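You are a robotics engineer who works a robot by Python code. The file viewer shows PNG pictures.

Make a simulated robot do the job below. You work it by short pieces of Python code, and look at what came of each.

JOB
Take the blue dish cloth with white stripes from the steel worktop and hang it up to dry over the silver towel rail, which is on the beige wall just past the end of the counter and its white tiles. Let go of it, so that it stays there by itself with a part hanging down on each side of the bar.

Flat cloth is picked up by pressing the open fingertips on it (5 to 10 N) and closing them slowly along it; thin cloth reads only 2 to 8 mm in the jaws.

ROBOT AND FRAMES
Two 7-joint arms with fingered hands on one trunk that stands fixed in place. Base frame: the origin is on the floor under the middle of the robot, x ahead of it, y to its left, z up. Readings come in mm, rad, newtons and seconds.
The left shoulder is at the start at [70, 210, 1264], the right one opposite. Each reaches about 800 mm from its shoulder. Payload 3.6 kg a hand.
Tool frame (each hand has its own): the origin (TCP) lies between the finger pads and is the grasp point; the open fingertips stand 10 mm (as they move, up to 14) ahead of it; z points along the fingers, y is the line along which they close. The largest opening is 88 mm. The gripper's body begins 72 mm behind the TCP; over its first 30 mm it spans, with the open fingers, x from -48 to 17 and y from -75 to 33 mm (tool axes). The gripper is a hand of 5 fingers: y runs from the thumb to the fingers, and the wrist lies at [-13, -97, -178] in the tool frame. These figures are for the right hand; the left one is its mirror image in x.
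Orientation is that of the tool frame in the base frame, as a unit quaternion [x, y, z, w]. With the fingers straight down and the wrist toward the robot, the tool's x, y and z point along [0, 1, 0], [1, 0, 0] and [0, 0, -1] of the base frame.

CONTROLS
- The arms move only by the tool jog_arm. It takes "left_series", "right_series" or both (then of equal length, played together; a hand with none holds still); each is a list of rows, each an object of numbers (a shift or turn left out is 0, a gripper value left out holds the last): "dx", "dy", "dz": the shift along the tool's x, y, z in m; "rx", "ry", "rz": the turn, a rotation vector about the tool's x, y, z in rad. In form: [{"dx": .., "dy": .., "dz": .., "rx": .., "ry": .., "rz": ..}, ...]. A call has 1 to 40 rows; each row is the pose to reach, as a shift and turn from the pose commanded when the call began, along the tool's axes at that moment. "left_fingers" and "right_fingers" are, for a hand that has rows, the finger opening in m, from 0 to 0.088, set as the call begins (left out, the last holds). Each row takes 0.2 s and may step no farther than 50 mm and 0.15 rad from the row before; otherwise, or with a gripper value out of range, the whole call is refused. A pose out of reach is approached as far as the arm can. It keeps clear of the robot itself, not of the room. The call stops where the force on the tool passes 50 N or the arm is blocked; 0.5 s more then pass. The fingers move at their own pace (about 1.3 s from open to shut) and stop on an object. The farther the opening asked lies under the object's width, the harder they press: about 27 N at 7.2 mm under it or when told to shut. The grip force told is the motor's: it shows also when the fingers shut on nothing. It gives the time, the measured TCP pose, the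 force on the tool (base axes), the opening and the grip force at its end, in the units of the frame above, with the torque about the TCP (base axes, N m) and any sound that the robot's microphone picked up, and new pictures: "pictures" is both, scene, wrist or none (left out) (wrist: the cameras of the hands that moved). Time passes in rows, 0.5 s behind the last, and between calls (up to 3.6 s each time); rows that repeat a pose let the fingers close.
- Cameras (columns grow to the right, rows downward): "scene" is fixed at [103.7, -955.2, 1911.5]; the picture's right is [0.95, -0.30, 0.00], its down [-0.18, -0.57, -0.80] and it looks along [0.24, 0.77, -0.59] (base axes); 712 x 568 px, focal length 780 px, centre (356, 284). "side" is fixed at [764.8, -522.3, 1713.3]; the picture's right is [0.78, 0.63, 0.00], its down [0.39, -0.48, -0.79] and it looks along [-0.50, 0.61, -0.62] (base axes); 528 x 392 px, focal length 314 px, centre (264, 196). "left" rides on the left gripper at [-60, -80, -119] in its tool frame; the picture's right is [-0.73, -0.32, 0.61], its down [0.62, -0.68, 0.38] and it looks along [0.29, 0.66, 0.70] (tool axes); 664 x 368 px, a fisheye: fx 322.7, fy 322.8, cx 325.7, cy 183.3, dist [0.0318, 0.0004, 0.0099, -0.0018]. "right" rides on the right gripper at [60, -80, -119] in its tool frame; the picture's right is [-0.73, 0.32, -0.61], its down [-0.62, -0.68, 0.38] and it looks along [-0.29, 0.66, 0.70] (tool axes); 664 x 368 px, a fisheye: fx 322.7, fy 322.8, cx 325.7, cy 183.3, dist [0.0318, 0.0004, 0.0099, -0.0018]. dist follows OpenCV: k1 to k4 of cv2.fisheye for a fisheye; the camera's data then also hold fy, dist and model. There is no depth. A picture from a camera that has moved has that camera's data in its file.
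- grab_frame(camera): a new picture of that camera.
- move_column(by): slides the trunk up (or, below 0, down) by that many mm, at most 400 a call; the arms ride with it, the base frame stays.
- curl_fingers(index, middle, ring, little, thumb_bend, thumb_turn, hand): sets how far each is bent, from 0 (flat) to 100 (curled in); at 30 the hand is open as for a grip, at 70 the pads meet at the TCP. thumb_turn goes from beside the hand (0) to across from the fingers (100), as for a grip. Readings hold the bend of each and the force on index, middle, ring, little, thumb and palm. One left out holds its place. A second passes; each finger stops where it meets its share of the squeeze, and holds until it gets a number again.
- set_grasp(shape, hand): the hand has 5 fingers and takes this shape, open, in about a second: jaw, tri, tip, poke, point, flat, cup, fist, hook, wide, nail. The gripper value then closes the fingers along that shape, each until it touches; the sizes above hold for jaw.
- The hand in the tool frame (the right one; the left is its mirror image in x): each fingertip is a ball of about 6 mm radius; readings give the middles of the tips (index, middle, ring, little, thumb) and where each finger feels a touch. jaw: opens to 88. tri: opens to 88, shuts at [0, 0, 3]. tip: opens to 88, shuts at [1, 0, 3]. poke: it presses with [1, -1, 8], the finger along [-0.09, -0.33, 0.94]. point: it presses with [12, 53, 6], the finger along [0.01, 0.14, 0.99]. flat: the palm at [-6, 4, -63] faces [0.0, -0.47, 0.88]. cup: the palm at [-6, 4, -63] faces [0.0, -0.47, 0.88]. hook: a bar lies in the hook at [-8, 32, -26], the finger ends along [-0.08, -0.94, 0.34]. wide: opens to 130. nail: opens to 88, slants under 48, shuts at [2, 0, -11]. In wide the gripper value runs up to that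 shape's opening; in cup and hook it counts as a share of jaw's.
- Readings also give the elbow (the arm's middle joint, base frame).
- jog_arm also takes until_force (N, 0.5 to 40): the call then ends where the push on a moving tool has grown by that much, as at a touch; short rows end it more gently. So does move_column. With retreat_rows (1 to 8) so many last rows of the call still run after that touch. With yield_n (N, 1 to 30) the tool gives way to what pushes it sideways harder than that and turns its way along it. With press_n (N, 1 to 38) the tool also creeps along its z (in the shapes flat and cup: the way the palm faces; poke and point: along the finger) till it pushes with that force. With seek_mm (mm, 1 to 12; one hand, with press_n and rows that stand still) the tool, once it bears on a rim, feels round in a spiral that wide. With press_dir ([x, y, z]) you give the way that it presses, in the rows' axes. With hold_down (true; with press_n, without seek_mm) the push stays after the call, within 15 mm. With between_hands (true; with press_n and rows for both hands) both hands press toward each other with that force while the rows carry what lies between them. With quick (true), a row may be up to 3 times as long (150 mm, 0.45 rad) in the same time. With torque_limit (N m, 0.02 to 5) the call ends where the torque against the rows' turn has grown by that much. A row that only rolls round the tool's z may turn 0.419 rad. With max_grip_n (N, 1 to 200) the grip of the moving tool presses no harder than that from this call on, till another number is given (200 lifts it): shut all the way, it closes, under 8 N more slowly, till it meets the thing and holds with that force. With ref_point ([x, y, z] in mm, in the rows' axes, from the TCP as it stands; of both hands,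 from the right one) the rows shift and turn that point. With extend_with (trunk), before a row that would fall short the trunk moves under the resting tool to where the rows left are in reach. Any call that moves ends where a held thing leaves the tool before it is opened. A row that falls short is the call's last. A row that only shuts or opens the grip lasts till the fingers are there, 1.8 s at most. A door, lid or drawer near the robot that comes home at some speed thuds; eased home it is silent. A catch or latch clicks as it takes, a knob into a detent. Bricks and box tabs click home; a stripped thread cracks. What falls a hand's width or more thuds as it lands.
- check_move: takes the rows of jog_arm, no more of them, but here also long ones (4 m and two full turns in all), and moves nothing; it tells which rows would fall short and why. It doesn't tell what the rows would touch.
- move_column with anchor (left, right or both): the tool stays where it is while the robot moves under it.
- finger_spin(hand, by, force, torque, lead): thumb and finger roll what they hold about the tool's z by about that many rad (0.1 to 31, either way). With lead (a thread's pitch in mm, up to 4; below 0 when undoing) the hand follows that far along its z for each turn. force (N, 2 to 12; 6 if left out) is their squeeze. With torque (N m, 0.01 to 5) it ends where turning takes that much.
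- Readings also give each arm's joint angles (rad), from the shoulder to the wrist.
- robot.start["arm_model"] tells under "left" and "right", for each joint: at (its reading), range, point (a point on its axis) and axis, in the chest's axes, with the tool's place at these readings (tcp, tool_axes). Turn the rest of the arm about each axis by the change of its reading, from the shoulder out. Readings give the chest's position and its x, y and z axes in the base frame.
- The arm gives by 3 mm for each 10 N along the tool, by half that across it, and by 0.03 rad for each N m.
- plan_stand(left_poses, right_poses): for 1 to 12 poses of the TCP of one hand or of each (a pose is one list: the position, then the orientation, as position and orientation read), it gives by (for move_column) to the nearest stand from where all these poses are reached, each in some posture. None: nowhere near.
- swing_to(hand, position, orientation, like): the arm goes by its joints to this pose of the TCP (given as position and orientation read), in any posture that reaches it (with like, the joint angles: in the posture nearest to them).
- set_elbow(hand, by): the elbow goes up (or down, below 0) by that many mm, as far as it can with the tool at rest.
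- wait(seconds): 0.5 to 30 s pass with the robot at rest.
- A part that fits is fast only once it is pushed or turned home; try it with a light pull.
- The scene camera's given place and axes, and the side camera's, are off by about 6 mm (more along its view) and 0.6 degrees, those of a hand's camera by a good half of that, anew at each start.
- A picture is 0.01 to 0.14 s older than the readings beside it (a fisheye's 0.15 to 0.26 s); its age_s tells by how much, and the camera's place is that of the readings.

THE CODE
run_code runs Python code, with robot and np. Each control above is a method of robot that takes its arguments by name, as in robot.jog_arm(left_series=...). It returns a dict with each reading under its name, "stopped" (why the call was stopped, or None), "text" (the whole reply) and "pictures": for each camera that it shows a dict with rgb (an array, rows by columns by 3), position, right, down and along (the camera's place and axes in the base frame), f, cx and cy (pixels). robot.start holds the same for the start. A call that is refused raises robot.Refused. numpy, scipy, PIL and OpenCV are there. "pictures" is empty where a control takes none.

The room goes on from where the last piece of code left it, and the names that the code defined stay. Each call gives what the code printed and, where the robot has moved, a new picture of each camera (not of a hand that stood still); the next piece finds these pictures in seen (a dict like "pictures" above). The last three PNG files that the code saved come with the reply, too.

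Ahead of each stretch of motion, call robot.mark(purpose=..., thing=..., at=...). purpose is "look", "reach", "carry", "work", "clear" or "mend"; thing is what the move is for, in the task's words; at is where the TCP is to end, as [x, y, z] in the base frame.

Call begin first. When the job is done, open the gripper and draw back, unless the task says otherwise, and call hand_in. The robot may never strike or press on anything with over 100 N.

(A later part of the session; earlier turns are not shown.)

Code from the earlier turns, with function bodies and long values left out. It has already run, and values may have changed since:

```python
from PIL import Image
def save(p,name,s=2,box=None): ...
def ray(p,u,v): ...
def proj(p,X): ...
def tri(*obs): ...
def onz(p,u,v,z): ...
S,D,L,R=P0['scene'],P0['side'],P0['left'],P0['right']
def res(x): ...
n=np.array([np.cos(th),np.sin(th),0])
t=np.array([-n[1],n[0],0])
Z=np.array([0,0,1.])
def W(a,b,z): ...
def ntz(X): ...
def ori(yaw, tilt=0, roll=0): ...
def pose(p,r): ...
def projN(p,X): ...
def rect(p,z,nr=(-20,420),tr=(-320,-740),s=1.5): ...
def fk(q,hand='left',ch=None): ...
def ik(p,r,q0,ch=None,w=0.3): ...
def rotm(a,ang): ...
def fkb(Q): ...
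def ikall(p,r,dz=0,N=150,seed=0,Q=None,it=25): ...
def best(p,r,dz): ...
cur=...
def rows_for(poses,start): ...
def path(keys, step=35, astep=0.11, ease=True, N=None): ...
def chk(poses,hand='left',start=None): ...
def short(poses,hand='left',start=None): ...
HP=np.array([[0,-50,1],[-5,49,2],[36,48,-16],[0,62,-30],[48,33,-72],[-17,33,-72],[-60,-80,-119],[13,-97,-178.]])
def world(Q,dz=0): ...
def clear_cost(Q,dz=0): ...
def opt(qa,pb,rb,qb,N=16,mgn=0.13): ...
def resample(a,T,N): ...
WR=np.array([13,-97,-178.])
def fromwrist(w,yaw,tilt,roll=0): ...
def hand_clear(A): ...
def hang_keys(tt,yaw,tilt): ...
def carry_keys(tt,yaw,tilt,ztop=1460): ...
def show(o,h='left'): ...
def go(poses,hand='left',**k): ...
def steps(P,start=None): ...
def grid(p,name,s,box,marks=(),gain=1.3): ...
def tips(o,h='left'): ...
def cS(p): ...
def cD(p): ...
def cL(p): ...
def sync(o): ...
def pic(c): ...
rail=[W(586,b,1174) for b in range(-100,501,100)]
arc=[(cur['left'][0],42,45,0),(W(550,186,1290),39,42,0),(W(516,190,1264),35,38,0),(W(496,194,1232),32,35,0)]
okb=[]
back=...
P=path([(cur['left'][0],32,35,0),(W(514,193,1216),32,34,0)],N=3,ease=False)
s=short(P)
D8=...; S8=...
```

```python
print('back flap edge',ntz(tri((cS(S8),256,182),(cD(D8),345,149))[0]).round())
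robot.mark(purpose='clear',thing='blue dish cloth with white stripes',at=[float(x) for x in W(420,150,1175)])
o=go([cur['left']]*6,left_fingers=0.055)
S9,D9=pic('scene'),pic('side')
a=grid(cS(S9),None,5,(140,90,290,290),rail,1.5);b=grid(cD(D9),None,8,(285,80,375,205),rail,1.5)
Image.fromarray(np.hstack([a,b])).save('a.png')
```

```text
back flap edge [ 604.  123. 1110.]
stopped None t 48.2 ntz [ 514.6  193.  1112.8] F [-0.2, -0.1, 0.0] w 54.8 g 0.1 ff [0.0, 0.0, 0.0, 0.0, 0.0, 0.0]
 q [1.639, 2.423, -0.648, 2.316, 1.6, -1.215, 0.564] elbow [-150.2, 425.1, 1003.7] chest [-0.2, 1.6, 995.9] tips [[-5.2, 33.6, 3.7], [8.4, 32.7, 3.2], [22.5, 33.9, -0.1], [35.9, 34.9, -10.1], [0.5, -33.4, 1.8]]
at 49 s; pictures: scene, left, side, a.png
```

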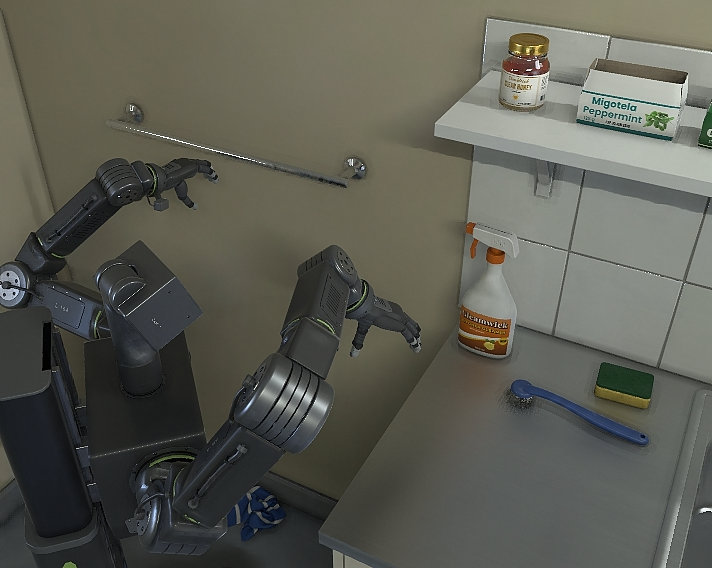

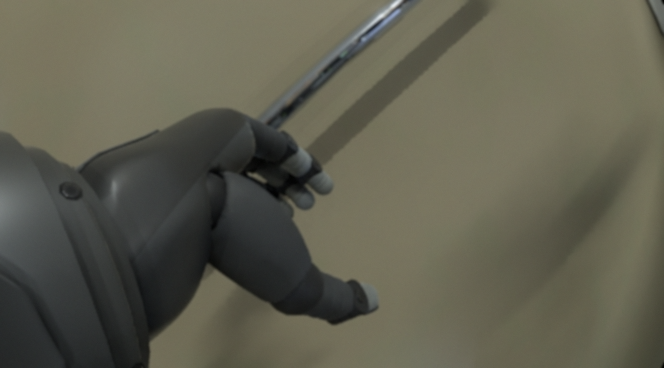

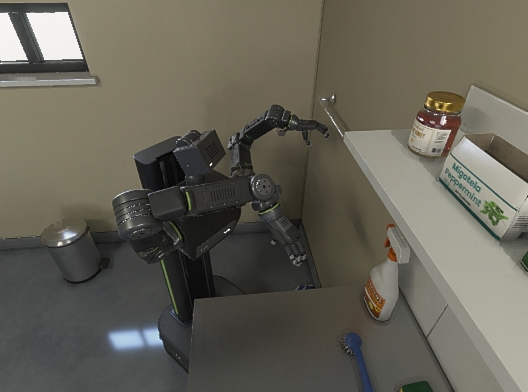

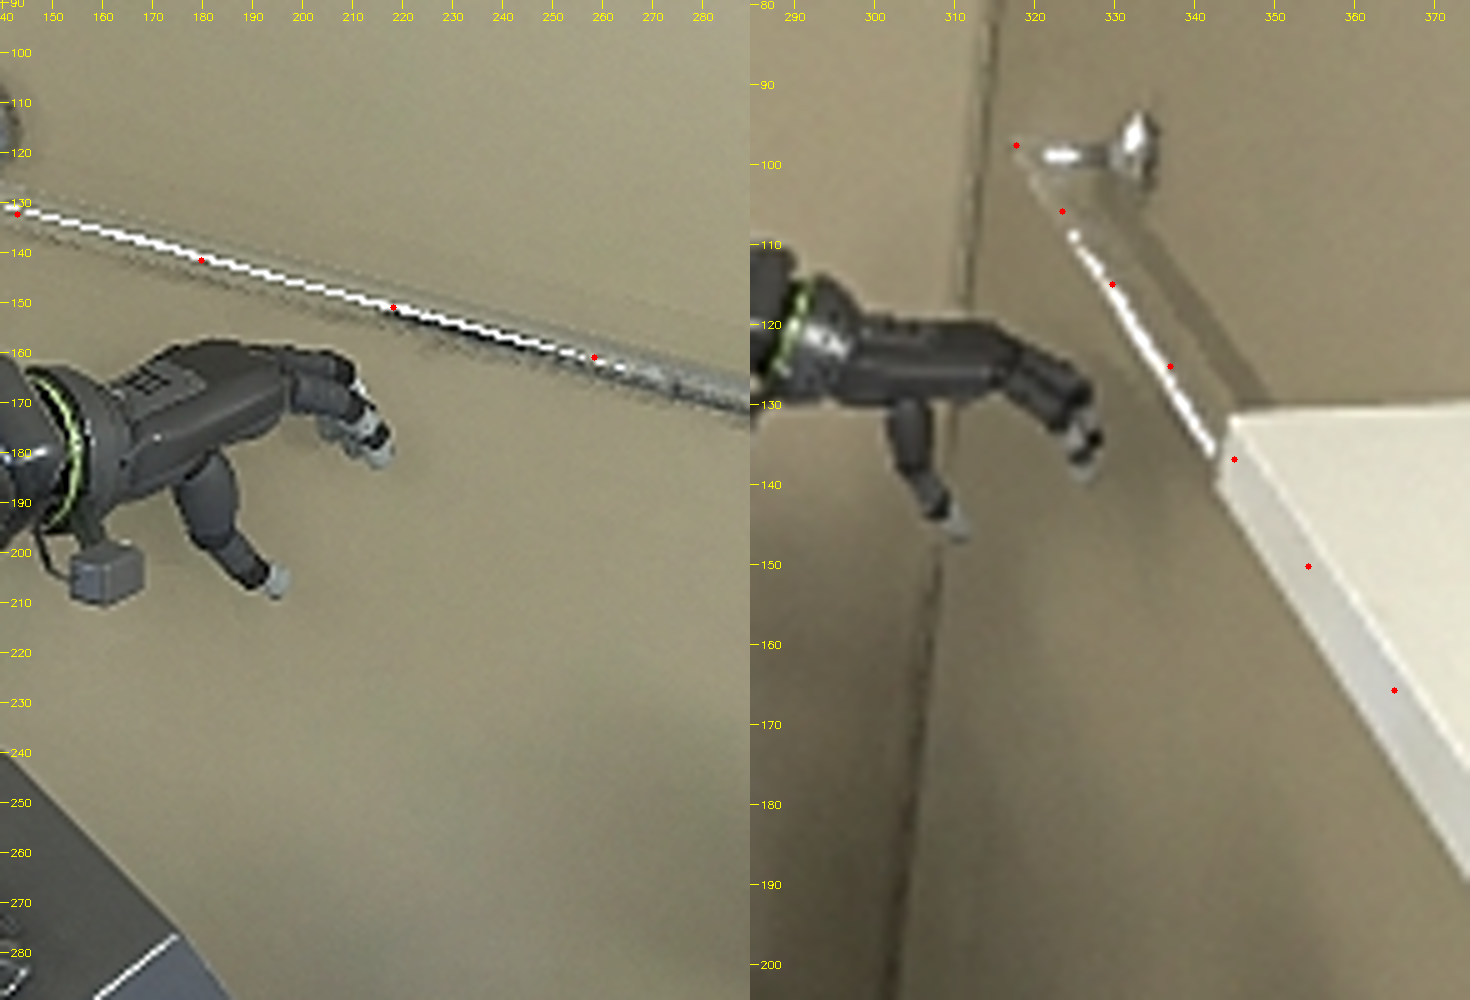

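```python
print(o['text'][-600:])
grid(cS(S9),'a.png',10,(200,460,330,568),gain=2.2);grid(cD(D9),'b.png',6,(150,230,340,380),gain=2.0)
for uv in [(256,487),(286,516),(245,541),(228,520),(258,512)]:
    print(uv,[ntz(onz(cS(S9),*uv,z)).round() for z in (0,40)],onz(cS(S9),*uv,20).round())
print('side',[ntz(onz(cD(D9),305,287,z)).round() for z in (0,40)])
# skirting
for uv in [(290,508),(322,519),(290,484),(336,501)]: print('skirt',ntz(onz(cS(S9),*uv,0)).round(),ntz(onz(cS(S9),*uv,80)).round())
for uv in [(610,305),(590,330),(600,364),(663,265)]: print('base L',[onz(L,*uv,z).round() for z in (150,250,300)])
for uv in [(215,276),(245,292),(160,325),(165,345),(187,372)]: print('base D',[onz(cD(D),*uv,z).round() for z in (0,150,250,300)])
```

```text
th: 87.9
right_grasp_force: 0.1
right_shape: jaw
right_bend: [30.0, 30.0, 30.0, 30.0, 30.0, 97.0]
right_finger forces: [0.0, 0.0, 0.0, 0.0, 0.1, 0.0]
right_fingertips: [[5.0, 49.2, 1.6], [-9.3, 49.6, 3.5], [-22.6, 49.8, -0.1], [-36.4, 47.3, -16.3], [0.6, -49.6, 1.2]]
right_joint angles: [2.662, 0.353, -1.995, 1.847, -1.218, 1.229, -1.799]
right_elbow: [217.7, -291.5, 1254.6]
left joints allow a turn about the tool's z of: [1.571, -0.698]
trunk travel left (down, up): [-531.0, 409.0]
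chest position: [-0.2, 1.6, 995.9]
chest axes: [[1.0, 0.0, -0.0007], [0.0, 1.0, -0.0012], [0.0007, 0.0012, 1.0]]
(256, 487) [array([647., 256.,   0.]), array([621., 235.,  40.])] [269. 624.  20.]
(286, 516) [array([596., 117.,   0.]), array([571.,  99.,  40.])] [331. 493.  20.]
(245, 541) [array([468., 177.,   0.]), array([446., 158.,  40.])] [200. 444.  20.]
(228, 520) [array([507., 262.,   0.]), array([483., 241.,  40.])] [167. 530.  20.]
(258, 512) [array([571., 199.,   0.]), array([546., 180.,  40.])] [256. 531.  20.]
side [array([578., 297.,   0.]), array([568., 269.,  40.])]
skirt [627. 122.  -0.] [575.  86.  80.]
skirt [635.  17.   0.] [583. -15.  80.]
skirt [704. 169.   0.] [649. 131.  80.]
skirt [712.  11.   0.] [657. -20.  80.]
base L [array([223.,  74., 150.]), array([229.,  91., 250.]), array([231.,  99., 300.])]
base L [array([195., 183., 150.]), array([203., 192., 250.]), array([207., 196., 300.])]
base L [array([ 72., 217., 150.]), array([ 90., 223., 250.]), array([ 98., 226., 300.])]
base L [array([ 204., -169.,  150.]), array([ 212., -134.,  250.]), array([ 215., -117.,  300.])]
base D [array([-325.,  315.,    0.]), array([-229.,  241.,  150.]), array([-166.,  192.,  250.]), array([-134.,  168.,  300.])]
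base D [array([-85., 347.,  -0.]), array([-10., 271., 150.]), array([ 39., 220., 250.]), array([ 64., 195., 300.])]
base D [array([-320., -134.,    0.]), array([-225., -168.,  150.]), array([-162., -191.,  250.]), array([-130., -202.,  300.])]
base D [array([-200., -189.,    0.]), array([-116., -218.,  150.]), array([ -60., -238.,  250.]), array([ -31., -248.,  300.])]
base D [array([   4., -206.,    0.]), array([  71., -234.,  150.]), array([ 115., -252.,  250.]), array([ 137., -261.,  300.])]
at 49 s; pictures: a.png, b.png
```

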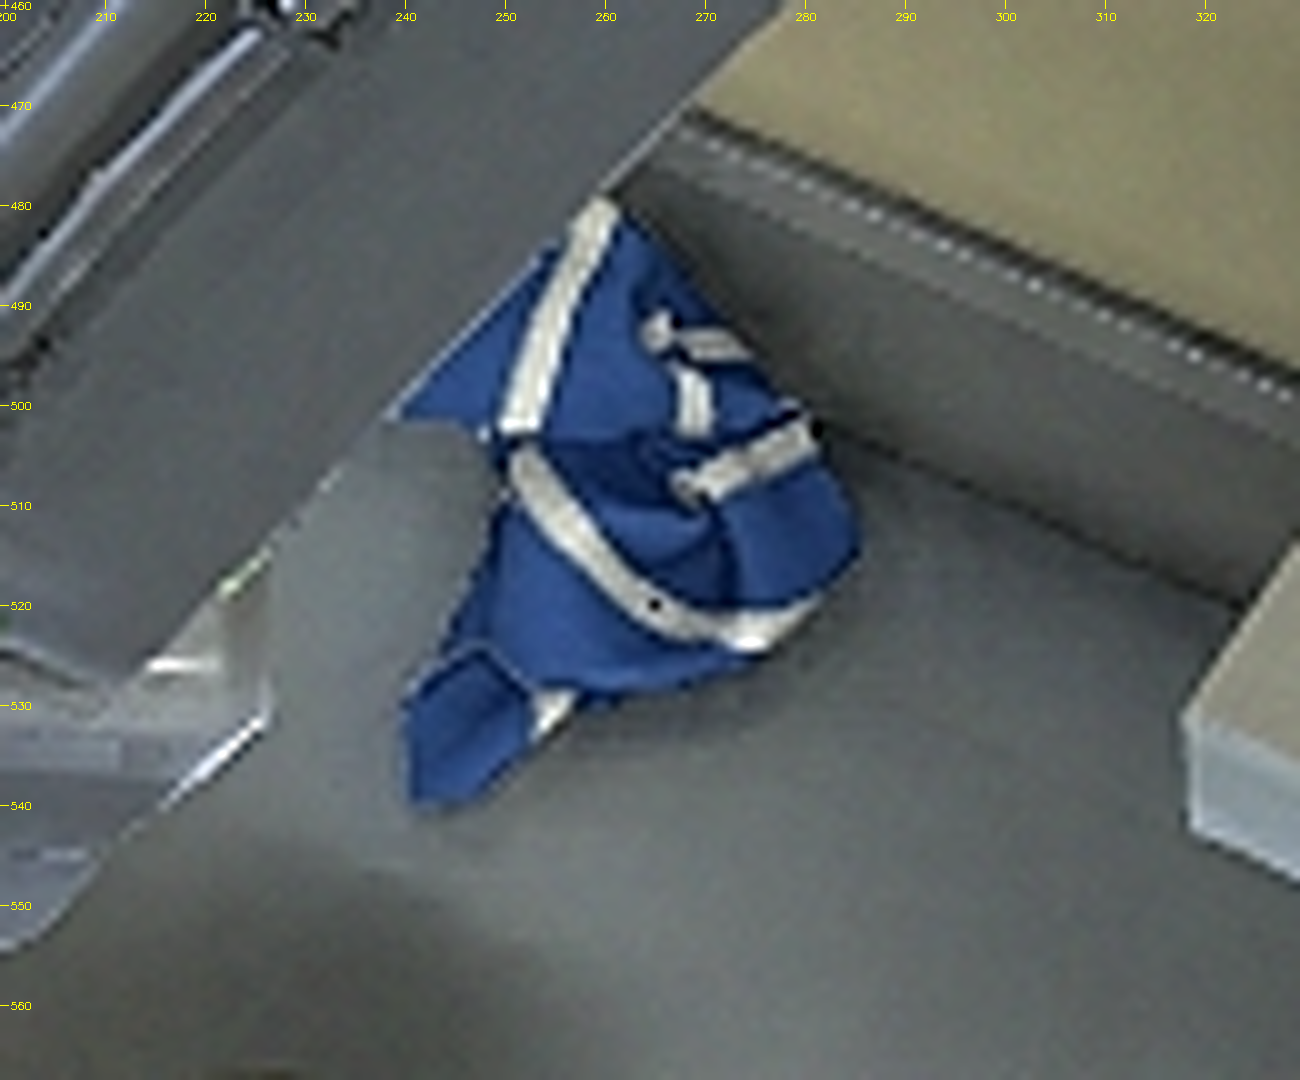

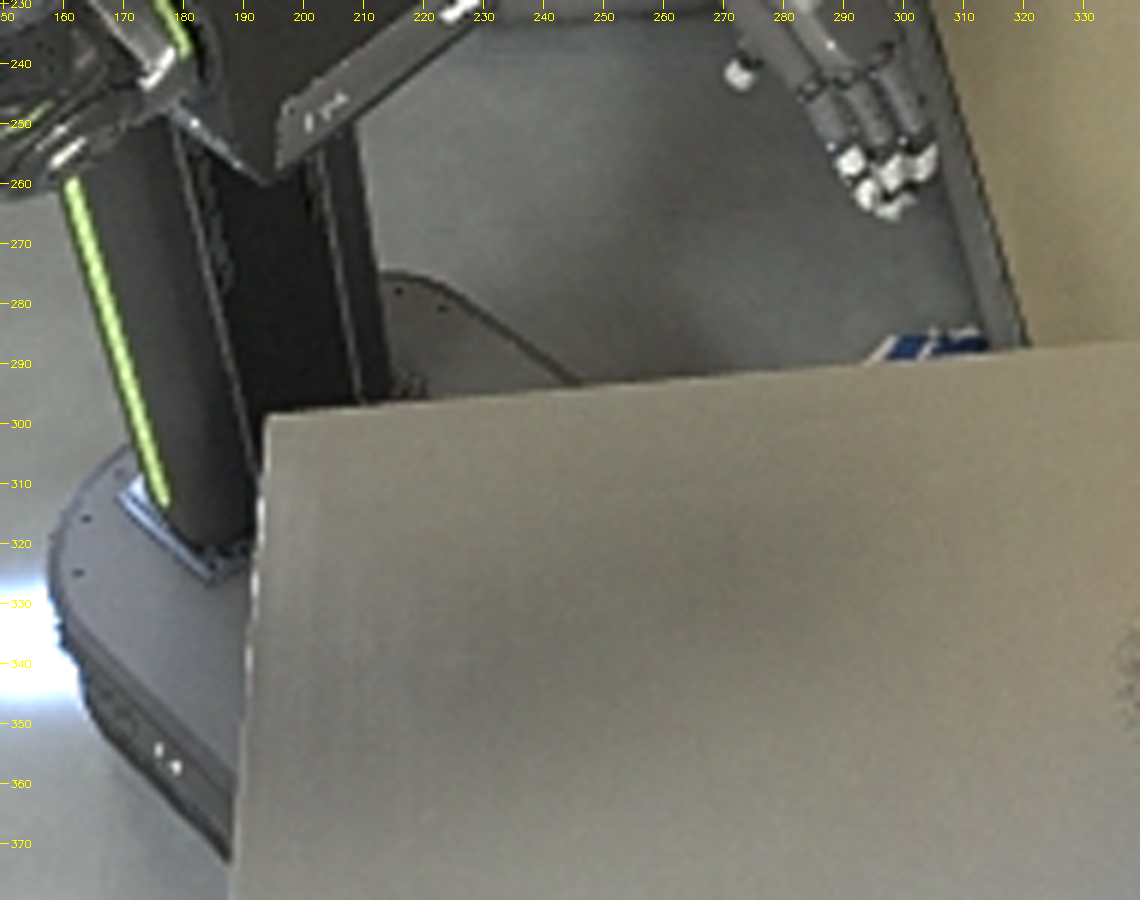

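```python
sync(o)
for dz in (-600,-700,-795):
    for yaw in (10,45,80):
        for tilt in (0,20):
            Q,mg,el=ikall(W(480,180,20),ori(yaw,tilt),dz,N=200)
            s=''
            for sel in (Q[:,1]<1.57,Q[:,1]>=1.57):
                if sel.any():
                    i=np.where(sel)[0][np.argmax(mg[sel])];s+=f' | {mg[i]:.2f} {Q[i].round(1)} el {el[i].round()}'
                else: s+=' | none'
            print(dz,yaw,tilt,s)
# right arm parking
rp=cur['right'][0]
for end in [([200,-500,800],-50,0,0),([170,-520,850],-60,10,0),([220,-520,900],-45,20,0)]:
    PR=path([(rp,0,0,0),([400,-230,1070],-15,5,0),([290,-470,1030],-40,10,0),end],step=40)
    print(end,ntz(end[0]).round(),len(PR),short(PR,'right')[:200])
```

```text
-600 10 0  | 0.89 [-0.3  1.  -1.   1.2  1.7  0.4 -0.3] el [ 41. 461. 482.] | 0.16 [ 2.8  2.2  2.3  1.2  1.7  0.4 -0.3] el [ 30. 457. 479.]
-600 10 20  | 0.70 [-0.5  0.7 -0.5  0.9  1.   0.7  0.1] el [-10. 402. 434.] | 0.19 [2.8 2.3 2.3 0.9 1.2 0.8 0. ] el [ 10. 417. 441.]
-600 45 0  | 0.71 [-0.4  0.9 -0.6  1.3 -0.6 -0.6  2.2] el [  3. 434. 460.] | 0.09 [ 2.7  2.3  2.5  1.3 -0.6 -0.6  2.3] el [ 10. 439. 463.]
-600 45 20  | 0.65 [-0.5  0.6 -0.4  1.2  1.9  0.8 -0.6] el [-31. 371. 420.] | 0.16 [ 2.8  2.4  2.3  1.2 -1.  -1.   2.7] el [ 12. 409. 433.]
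-600 80 0  | 0.60 [-0.5  0.2  0.2  1.3 -0.4 -0.8  1.6] el [-31. 291. 384.] | 0.11 [ 2.9  2.3  2.4  1.3 -0.1 -1.   2.4] el [ 33. 428. 446.]
-600 80 20  | 0.50 [-0.4  0.1  0.2  1.2 -1.2 -0.8  2.1] el [-15. 251. 370.] | 0.03 [ 2.9  2.5  2.5  1.2 -0.5 -1.3  2.5] el [ 26. 373. 404.]
-700 10 0  | 0.74 [-0.3  1.4 -1.1  1.7  2.1  0.6 -0.5] el [ 59. 510. 482.] | 0.30 [ 2.7  1.8  2.2  1.7  2.1  0.5 -0.6] el [ 51. 509. 481.]
-700 10 20  | 0.49 [-0.7  0.1  0.7  1.5 -1.4  0.6  1.6] el [-96. 259. 310.] | 0.21 [ 2.8  1.9  2.   1.5  1.8  1.  -0.3] el [ 38. 495. 443.]
-700 45 0  | 0.55 [-0.5  1.3 -0.7  1.8 -0.4 -0.9  2.4] el [ 35. 501. 459.] | 0.10 [ 2.8  1.8  2.2  1.8  2.8  0.9 -0.7] el [ 55. 504. 464.]
-700 45 20  | 0.42 [-0.7  0.   0.5  1.7  2.4  0.2 -1.9] el [-109.  231.  315.] | 0.20 [ 2.7  2.   2.3  1.7 -0.8 -1.2  2.6] el [ 18. 478. 416.]
-700 80 0  | 0.40 [-0.6  0.1  0.5  1.8 -0.3 -1.   1.2] el [-66. 243. 289.] | 0.00 [ 2.6  2.   2.6  1.8  0.  -1.2  2.4] el [ 24. 483. 422.]
-700 80 20  | 0.44 [-0.6  0.1  0.3  1.7 -0.9 -1.   1.7] el [-75. 239. 294.] | none
-795 10 0  | 0.42 [-0.7  0.1  0.8  2.   0.9 -1.  -0.6] el [-109.  273.  227.] | 0.51 [ 0.4  1.7 -1.8  2.   2.2  0.6 -0.6] el [ 60. 521. 481.]
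-795 10 20  | 0.39 [-0.7 -0.   0.9  1.9  1.4 -0.7 -1.1] el [-120.  233.  228.] | 0.28 [ 0.6  1.6 -2.2  1.9  1.9  1.1 -0.3] el [ 71. 520. 439.]
-795 45 0  | 0.37 [-0.7 -0.   0.8  2.1  0.3 -1.   0.2] el [-98. 227. 212.] | 0.37 [ 0.4  1.6 -1.7  2.1 -0.3 -1.   2.5] el [ 71. 521. 462.]
-795 45 20  | 0.32 [-0.8 -0.1  0.6  2.1 -0.1 -0.4  0.6] el [-138.  211.  243.] | 0.02 [ 2.5  1.7  2.3  2.1  2.5  1.4 -0.5] el [ 51. 514. 406.]
-795 80 0  | 0.18 [-0.5 -0.1  0.7  2.2 -0.2 -1.2  0.8] el [-52. 195. 187.] | 0.00 [ 2.5  1.6  2.6  2.2  0.2 -1.3  2.7] el [ 78. 519. 432.]
-795 80 20  | 0.34 [-0.7 -0.   0.4  2.1 -0.7 -1.1  1.3] el [-97. 214. 211.] | none
([200, -500, 800], -50, 0, 0) [-217. -493.  800.] 21 right hand would fall short: row 7, 8, 9, 10, 11, 12, 13, 14, 15, 16, 17, 18, 19, 20, 21 (row 7: joint 1, 6 at its end (1 is at the shoulder); short by 30.0 mm and 0.035 rad; the last pose is in reach
([170, -520, 850], -60, 10, 0) [-252. -485.  850.] 20 right hand would fall short: row 7, 8, 9, 10, 11, 12, 13, 14, 15, 16, 17, 18, 19, 20 (row 7: joint 1, 6 at its end (1 is at the shoulder); short by 34.0 mm and 0.052 rad; the last pose is in reach wit
([220, -520, 900], -45, 20, 0) [-217. -521.  900.] 19 right hand would fall short: row 7, 8, 9, 10, 11, 12, 13, 14, 15, 16, 17, 18, 19 (row 7: joint 1, 6 at its end (1 is at the shoulder); short by 24.0 mm and 0.035 rad; the last pose is in reach with th
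at 49 s; pictures: scene, side
```

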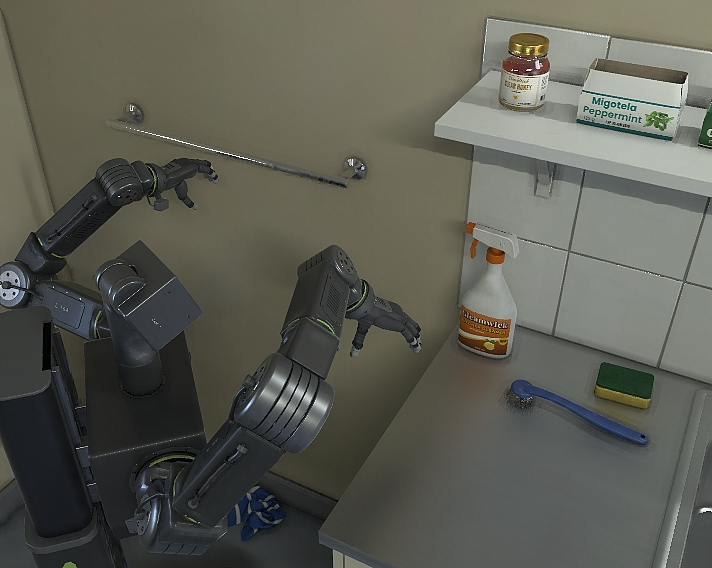

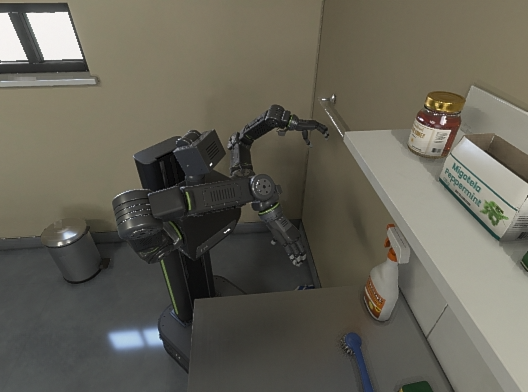

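```python
WRR=np.array([-13,-97,-178.])
def fromwristR(w,yaw,tilt,roll=0): return (np.array(w,float)-ori(yaw,tilt,roll).apply(WRR),yaw,tilt,roll)
zc=996
RP={}
for k,ks in enumerate([
  [([400,-190,zc+160],-15,30),([340,-390,zc+70],-50,35),([190,-470,zc-170],-65,25)],
  [([390,-150,zc+160],-10,35),([350,-350,zc+90],-45,40),([190,-450,zc-170],-60,25)],
  [([390,-150,zc+160],-10,35),([320,-350,zc+90],-45,40),([160,-420,zc-170],-60,25)],
  ]):
    PR=path([(rp,0,0,0)]+[fromwristR(*x) for x in ks],step=40);RP[k]=PR
    H=np.array([p+r.apply(HP*[-1,1,1]) for p,r in PR]).reshape(-1,3)
    dcl=np.sqrt(np.maximum(0,20-H@n)**2+np.maximum(0,H@t+354)**2+np.maximum(0,H[:,2]-908)**2).min()
    print(k,len(PR),'counter clearance',dcl.round(),ntz(PR[-1][0]).round(),short(PR,'right')[:200])
lp=cur['left'][0];print('wrist now',lp+cur['left'][1].apply(WR))
LP={}
for k,ks in enumerate([
  [([150,430,zc+170],5,25),([240,400,zc+20],-15,20),([200,370,zc-180],5,10),([140,390,zc-330],25,0)],
  [([200,400,zc+190],-5,28),([300,345,zc+90],-28,28),([280,320,zc-100],-15,15),([160,370,zc-330],20,0)],
  [([90,470,zc+150],10,25),([110,490,zc],10,15),([120,450,zc-170],15,5),([130,400,zc-330],25,0)],
  [([170,430,zc+190],-5,25),([280,370,zc+60],-28,25),([250,340,zc-130],-10,12),([150,380,zc-330],20,0)],
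  ]):
    PL=path([(lp,32,34,0)]+[fromwrist(*x) for x in ks],step=40);LP[k]=PL
    print(k,len(PL),hand_clear(PL)[:2],ntz(PL[-1][0]).round(),short(PL)[:220])
```

```text
0 25 counter clearance 62.0 [-248. -622.  706.] right hand would fall short: row 13, 14, 15, 16, 17, 18, 19, 20, 21, 22, 23, 24, 25 (row 13: joint 3, 6 at its end (1 is at the shoulder); short by 11.0 mm and 0.017 rad; another posture of the arm re
1 26 counter clearance 62.0 [-219. -611.  706.] right hand would fall short: row 14, 15, 16, 17, 18, 19, 20, 21, 22, 23, 24, 25, 26 (row 14: joint 3, 6 at its end (1 is at the shoulder); short by 30.0 mm and 0.07 rad; another posture of the arm rea
2 26 counter clearance 71.0 [-219. -569.  706.] right hand would fall short: row 13, 14, 15, 16, 17, 18, 19, 20, 21, 22, 23, 24, 25, 26 (row 13: joint 3, 6 at its end (1 is at the shoulder); short by 19.0 mm and 0.035 rad; another posture of the ar
wrist now [  62.552  418.375 1205.546]
0 23 (579, 32) [463. 127. 488.] every row is in reach
1 27 (576, 24) [458.  91. 488.] every row is in reach
2 20 (588, 37) [463. 141. 488.] left hand would fall short: row 17, 18, 19, 20 (row 17: joint 2, 3 at its end (1 is at the shoulder); short by 18.0 mm and 0.017 rad; another posture of the arm reaches the last pose; with extend_with the robot looks for
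3 26 (572, 28) [458. 105. 488.] every row is in reach
at 49 s; pictures: scene, side
```

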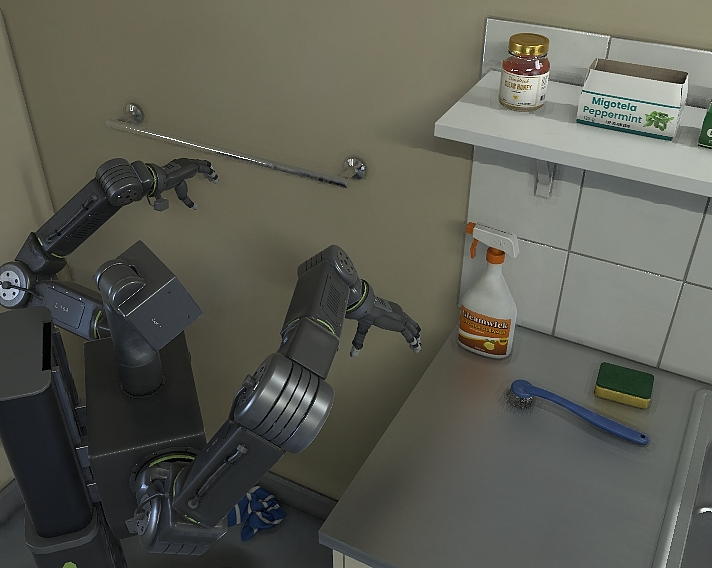

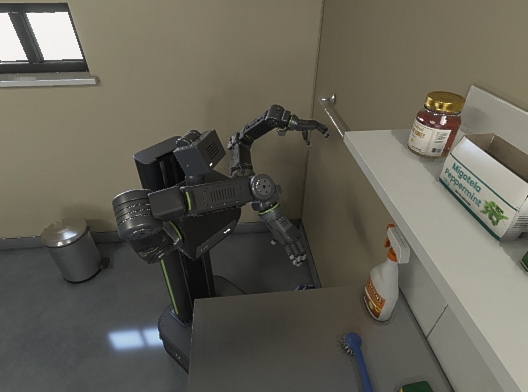

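```python
def hand_clear(A,hp=None):
    H=np.array([p+r.apply(HP if hp is None else hp) for p,r in A])
    return round((H@n).max()),round(np.hypot(H@n-586,H[...,2]-1174).min())
HP2=HP.copy();HP2[:4,1]=[-34,34,35,45]
RP={}
for k,ks in enumerate([
  [([400,-130,zc+130],0,45),([360,-300,zc+40],-30,60),([250,-400,zc-60],-60,60)],
  [([400,-130,zc+130],-10,45),([340,-300,zc+40],-45,60),([230,-380,zc-80],-70,60)],
  [([400,-150,zc+150],0,40),([340,-340,zc+60],-25,55),([220,-460,zc-40],-50,55)],
  [([390,-170,zc+170],10,25),([320,-380,zc+130],0,30),([150,-520,zc+60],-20,25)],
  [([390,-170,zc+170],10,25),([300,-400,zc+110],0,30),([130,-520,zc-100],-15,20)],
  ]):
    PR=path([(rp,0,0,0)]+[fromwristR(*x) for x in ks],step=40);RP[k]=PR
    H=np.array([p+r.apply(HP*[-1,1,1]) for p,r in PR]).reshape(-1,3)
    dcl=np.sqrt(np.maximum(0,20-H@n)**2+np.maximum(0,H@t+354)**2+np.maximum(0,H[:,2]-908)**2).min()
    print(k,len(PR),'counter clearance',dcl.round(),'end max n',(H[-8:]@n).max().round(),ntz(PR[-1][0]).round(),short(PR,'right')[:200])
LP={}
for k,ks in enumerate([
  [([115,415,zc+180],8,28),([230,385,zc+20],-15,20),([190,380,zc-180],5,10),([120,410,zc-330],25,0)],
  [([110,420,zc+175],5,25),([220,400,zc+20],-15,18),([180,390,zc-180],5,8),([120,410,zc-330],25,0)],
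  [([110,420,zc+175],5,25),([240,380,zc+20],-20,20),([200,370,zc-180],0,10),([120,410,zc-330],25,0)],
  ]):
    PL=path([(lp,32,34,0)]+[fromwrist(*x) for x in ks],step=40);LP[k]=PL
    print(k,len(PL),hand_clear(PL,HP2),ntz(PL[-1][0]).round(),short(PL)[:220])
```

```text
0 23 counter clearance 51.0 end max n -56.0 [-152. -657.  931.] right hand would fall short: row 13, 14, 15, 16, 17, 18, 19, 20, 21, 22, 23 (row 13: joint 3, 5 at its end (1 is at the shoulder); short by 36.0 mm and 0.07 rad; another posture of the arm reaches the
1 24 counter clearance 54.0 end max n -70.0 [-186. -619.  911.] right hand would fall short: row 13, 14, 15, 16, 17, 18, 19, 20, 21, 22, 23, 24 (row 13: joint 3, 6 at its end (1 is at the shoulder); short by 10.0 mm and 0.035 rad; another posture of the arm reache
2 23 counter clearance 66.0 end max n -107.0 [-181. -681.  933.] right hand would fall short: row 14, 15, 16, 17, 18, 19, 20, 21, 22, 23 (row 14: joint 5 at its end (1 is at the shoulder); short by 20.0 mm and 0.035 rad; another posture of the arm reaches the last 
3 20 counter clearance 78.0 end max n -164.0 [-187. -614.  936.] every row is in reach
4 22 counter clearance 60.0 end max n -167.0 [-194. -583.  762.] every row is in reach
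0 23 (545, 53) [463. 155. 488.] left hand would fall short: row 9, 10, 11, 12, 13, 14, 15, 16, 17, 18, 19 (row 9: joint 4 at its end (1 is at the shoulder); short by 12.0 mm and 0.017 rad; another posture of the arm reaches the last pose; with extend_w
1 23 (547, 54) [463. 155. 488.] left hand would fall short: row 12, 13 (row 12: joint 4 at its end (1 is at the shoulder); short by 12.0 mm and 0.017 rad; another posture of the arm reaches the last pose; with extend_with the robot looks for a place fr
2 24 (542, 54) [463. 155. 488.] left hand would fall short: row 12, 13, 14, 15, 16, 17, 18 (row 12: joint 4 at its end (1 is at the shoulder); short by 33.0 mm and 0.017 rad; another posture of the arm reaches the last pose; with extend_with the robot
at 49 s; pictures: scene, side
```

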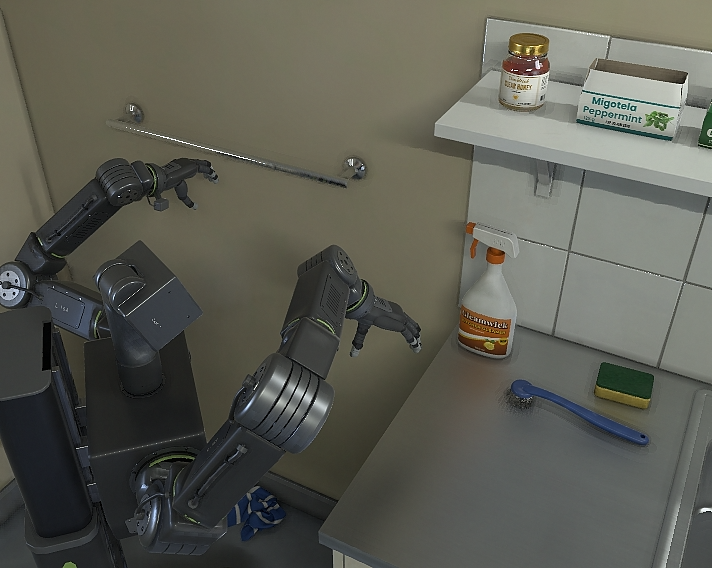

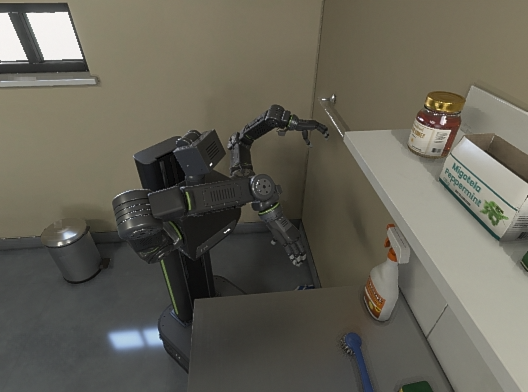

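```python
PR=path([(rp,0,0,0)]+[fromwristR(*x) for x in [([390,-170,zc+175],10,25),([295,-400,zc+120],0,28),([130,-520,zc-100],-15,20)]],N=27)
sr=short(PR,'right');print(sr,steps(PR,cur['right']))
PLg=None
for k,ks in enumerate([
  [([125,425,zc+175],5,26),([250,400,zc+20],-18,20),([205,395,zc-180],3,10),([120,415,zc-330],25,0)],
  [([135,425,zc+170],3,25),([262,392,zc+20],-20,20),([215,390,zc-180],0,10),([120,415,zc-330],25,0)],
  ]):
    PL=path([(lp,32,34,0)]+[fromwrist(*x) for x in ks],N=27);s=short(PL)
    print(k,steps(PL),hand_clear(PL,HP2),ntz(PL[-1][0]).round(),s[:220])
    if 'every row' in s and hand_clear(PL,HP2)[1]>=40: PLg=PL;break
if PLg and 'every row' in sr:
    robot.mark(purpose='mend',thing='blue dish cloth with white stripes',at=[float(x) for x in PLg[-1][0]])
    o=robot.jog_arm(left_series=rows_for(PLg,cur['left']),right_series=rows_for(PR,cur['right']))
    show(o);show(o,'right');sync(o)
```

```text
every row is in reach (np.float64(36.4), 0.119)
0 (np.float64(37.1), 0.111) (563, 53) [467. 159. 488.] every row is in reach
stopped None t 55.5 ntz [463.9 158.8 487. ] F [0.6, -0.2, -0.7] w 54.8 g 0.0 ff [0.0, 0.2, 0.1, 0.0, 0.0, 0.1]
 q [1.005, 1.445, -2.496, 1.937, -0.616, -0.881, 2.601] elbow [106.1, 513.0, 942.7] chest [0.1, 0.5, 990.8] tips [[-5.2, 33.6, 3.7], [8.4, 32.7, 3.2], [22.5, 33.9, -0.1], [35.9, 34.9, -10.1], [0.5, -33.4, 1.8]]
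stopped None t 55.5 ntz [-196.6 -584.   763.1] F [0.0, -0.3, -0.9] w 87.5 g 0.0 ff [0.0, 0.0, 0.0, 0.0, 0.0, 0.0]
 q [1.524, 2.389, -1.892, 2.168, -1.934, 0.271, -2.923] elbow [-134.4, -441.3, 991.3] chest [0.1, 0.5, 990.8] tips [[5.0, 49.2, 1.6], [-9.3, 49.6, 3.5], [-22.6, 49.8, -0.1], [-36.4, 47.3, -16.3], [0.6, -49.6, 1.2]]
at 56 s; pictures: scene, right, left, side
```

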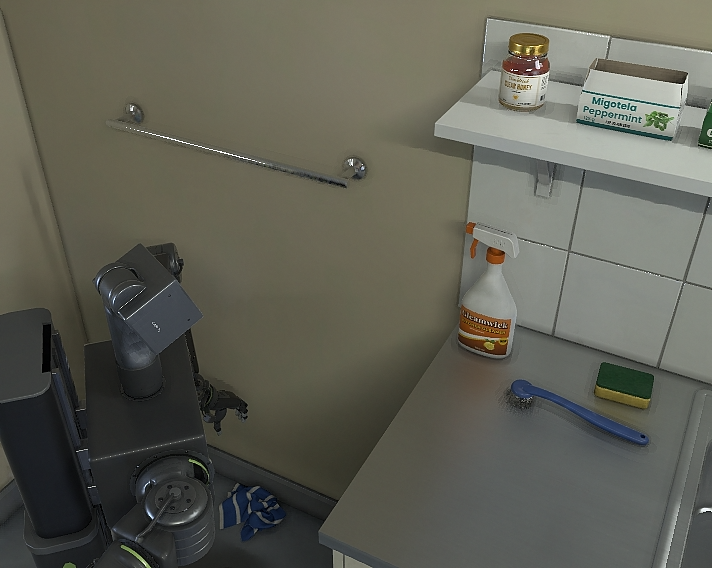

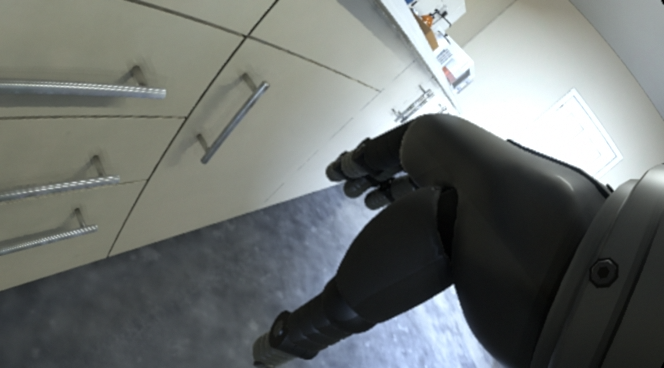

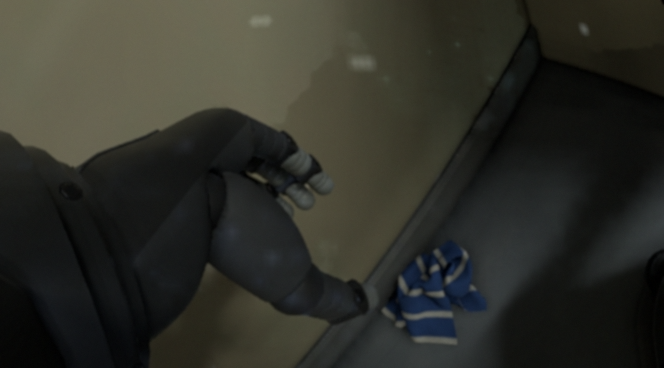

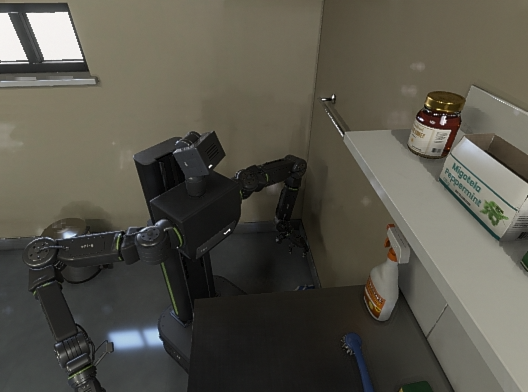

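```python
L10,S10,o10=seen['left'],seen['scene'],o
robot.mark(purpose='mend',thing='blue dish cloth with white stripes',at=[float(x) for x in cur['left'][0]-300*Z])
o=robot.move_column(by=-300,until_force=15);show(o);sync(o)
L11,S11,o11=pic('left'),pic('scene'),o
grid(L10,'a.png',7,(370,230,500,360),gain=2.2);grid(L11,'b.png',4,(330,100,664,368),gain=2.2);grid(S10,'c.png',11,(205,470,300,555),gain=2.2)
```

```text
stopped None t 74.7 ntz [464.2 159.4 185.8] F [0.0, -1.4, -0.8] w 54.8 g 0.1 ff [0.0, 0.0, 0.0, 0.1, 0.1, 0.0]
 q [0.983, 1.436, -2.478, 1.927, -0.618, -0.881, 2.608] elbow [104.0, 510.8, 642.4] chest [0.8, -0.7, 692.0] tips [[-5.2, 33.6, 3.7], [8.4, 32.7, 3.2], [22.5, 33.9, -0.1], [35.9, 34.9, -10.1], [0.5, -33.4, 1.8]]
at 75 s; pictures: scene, right, left, side, a.png, b.png, c.png
```

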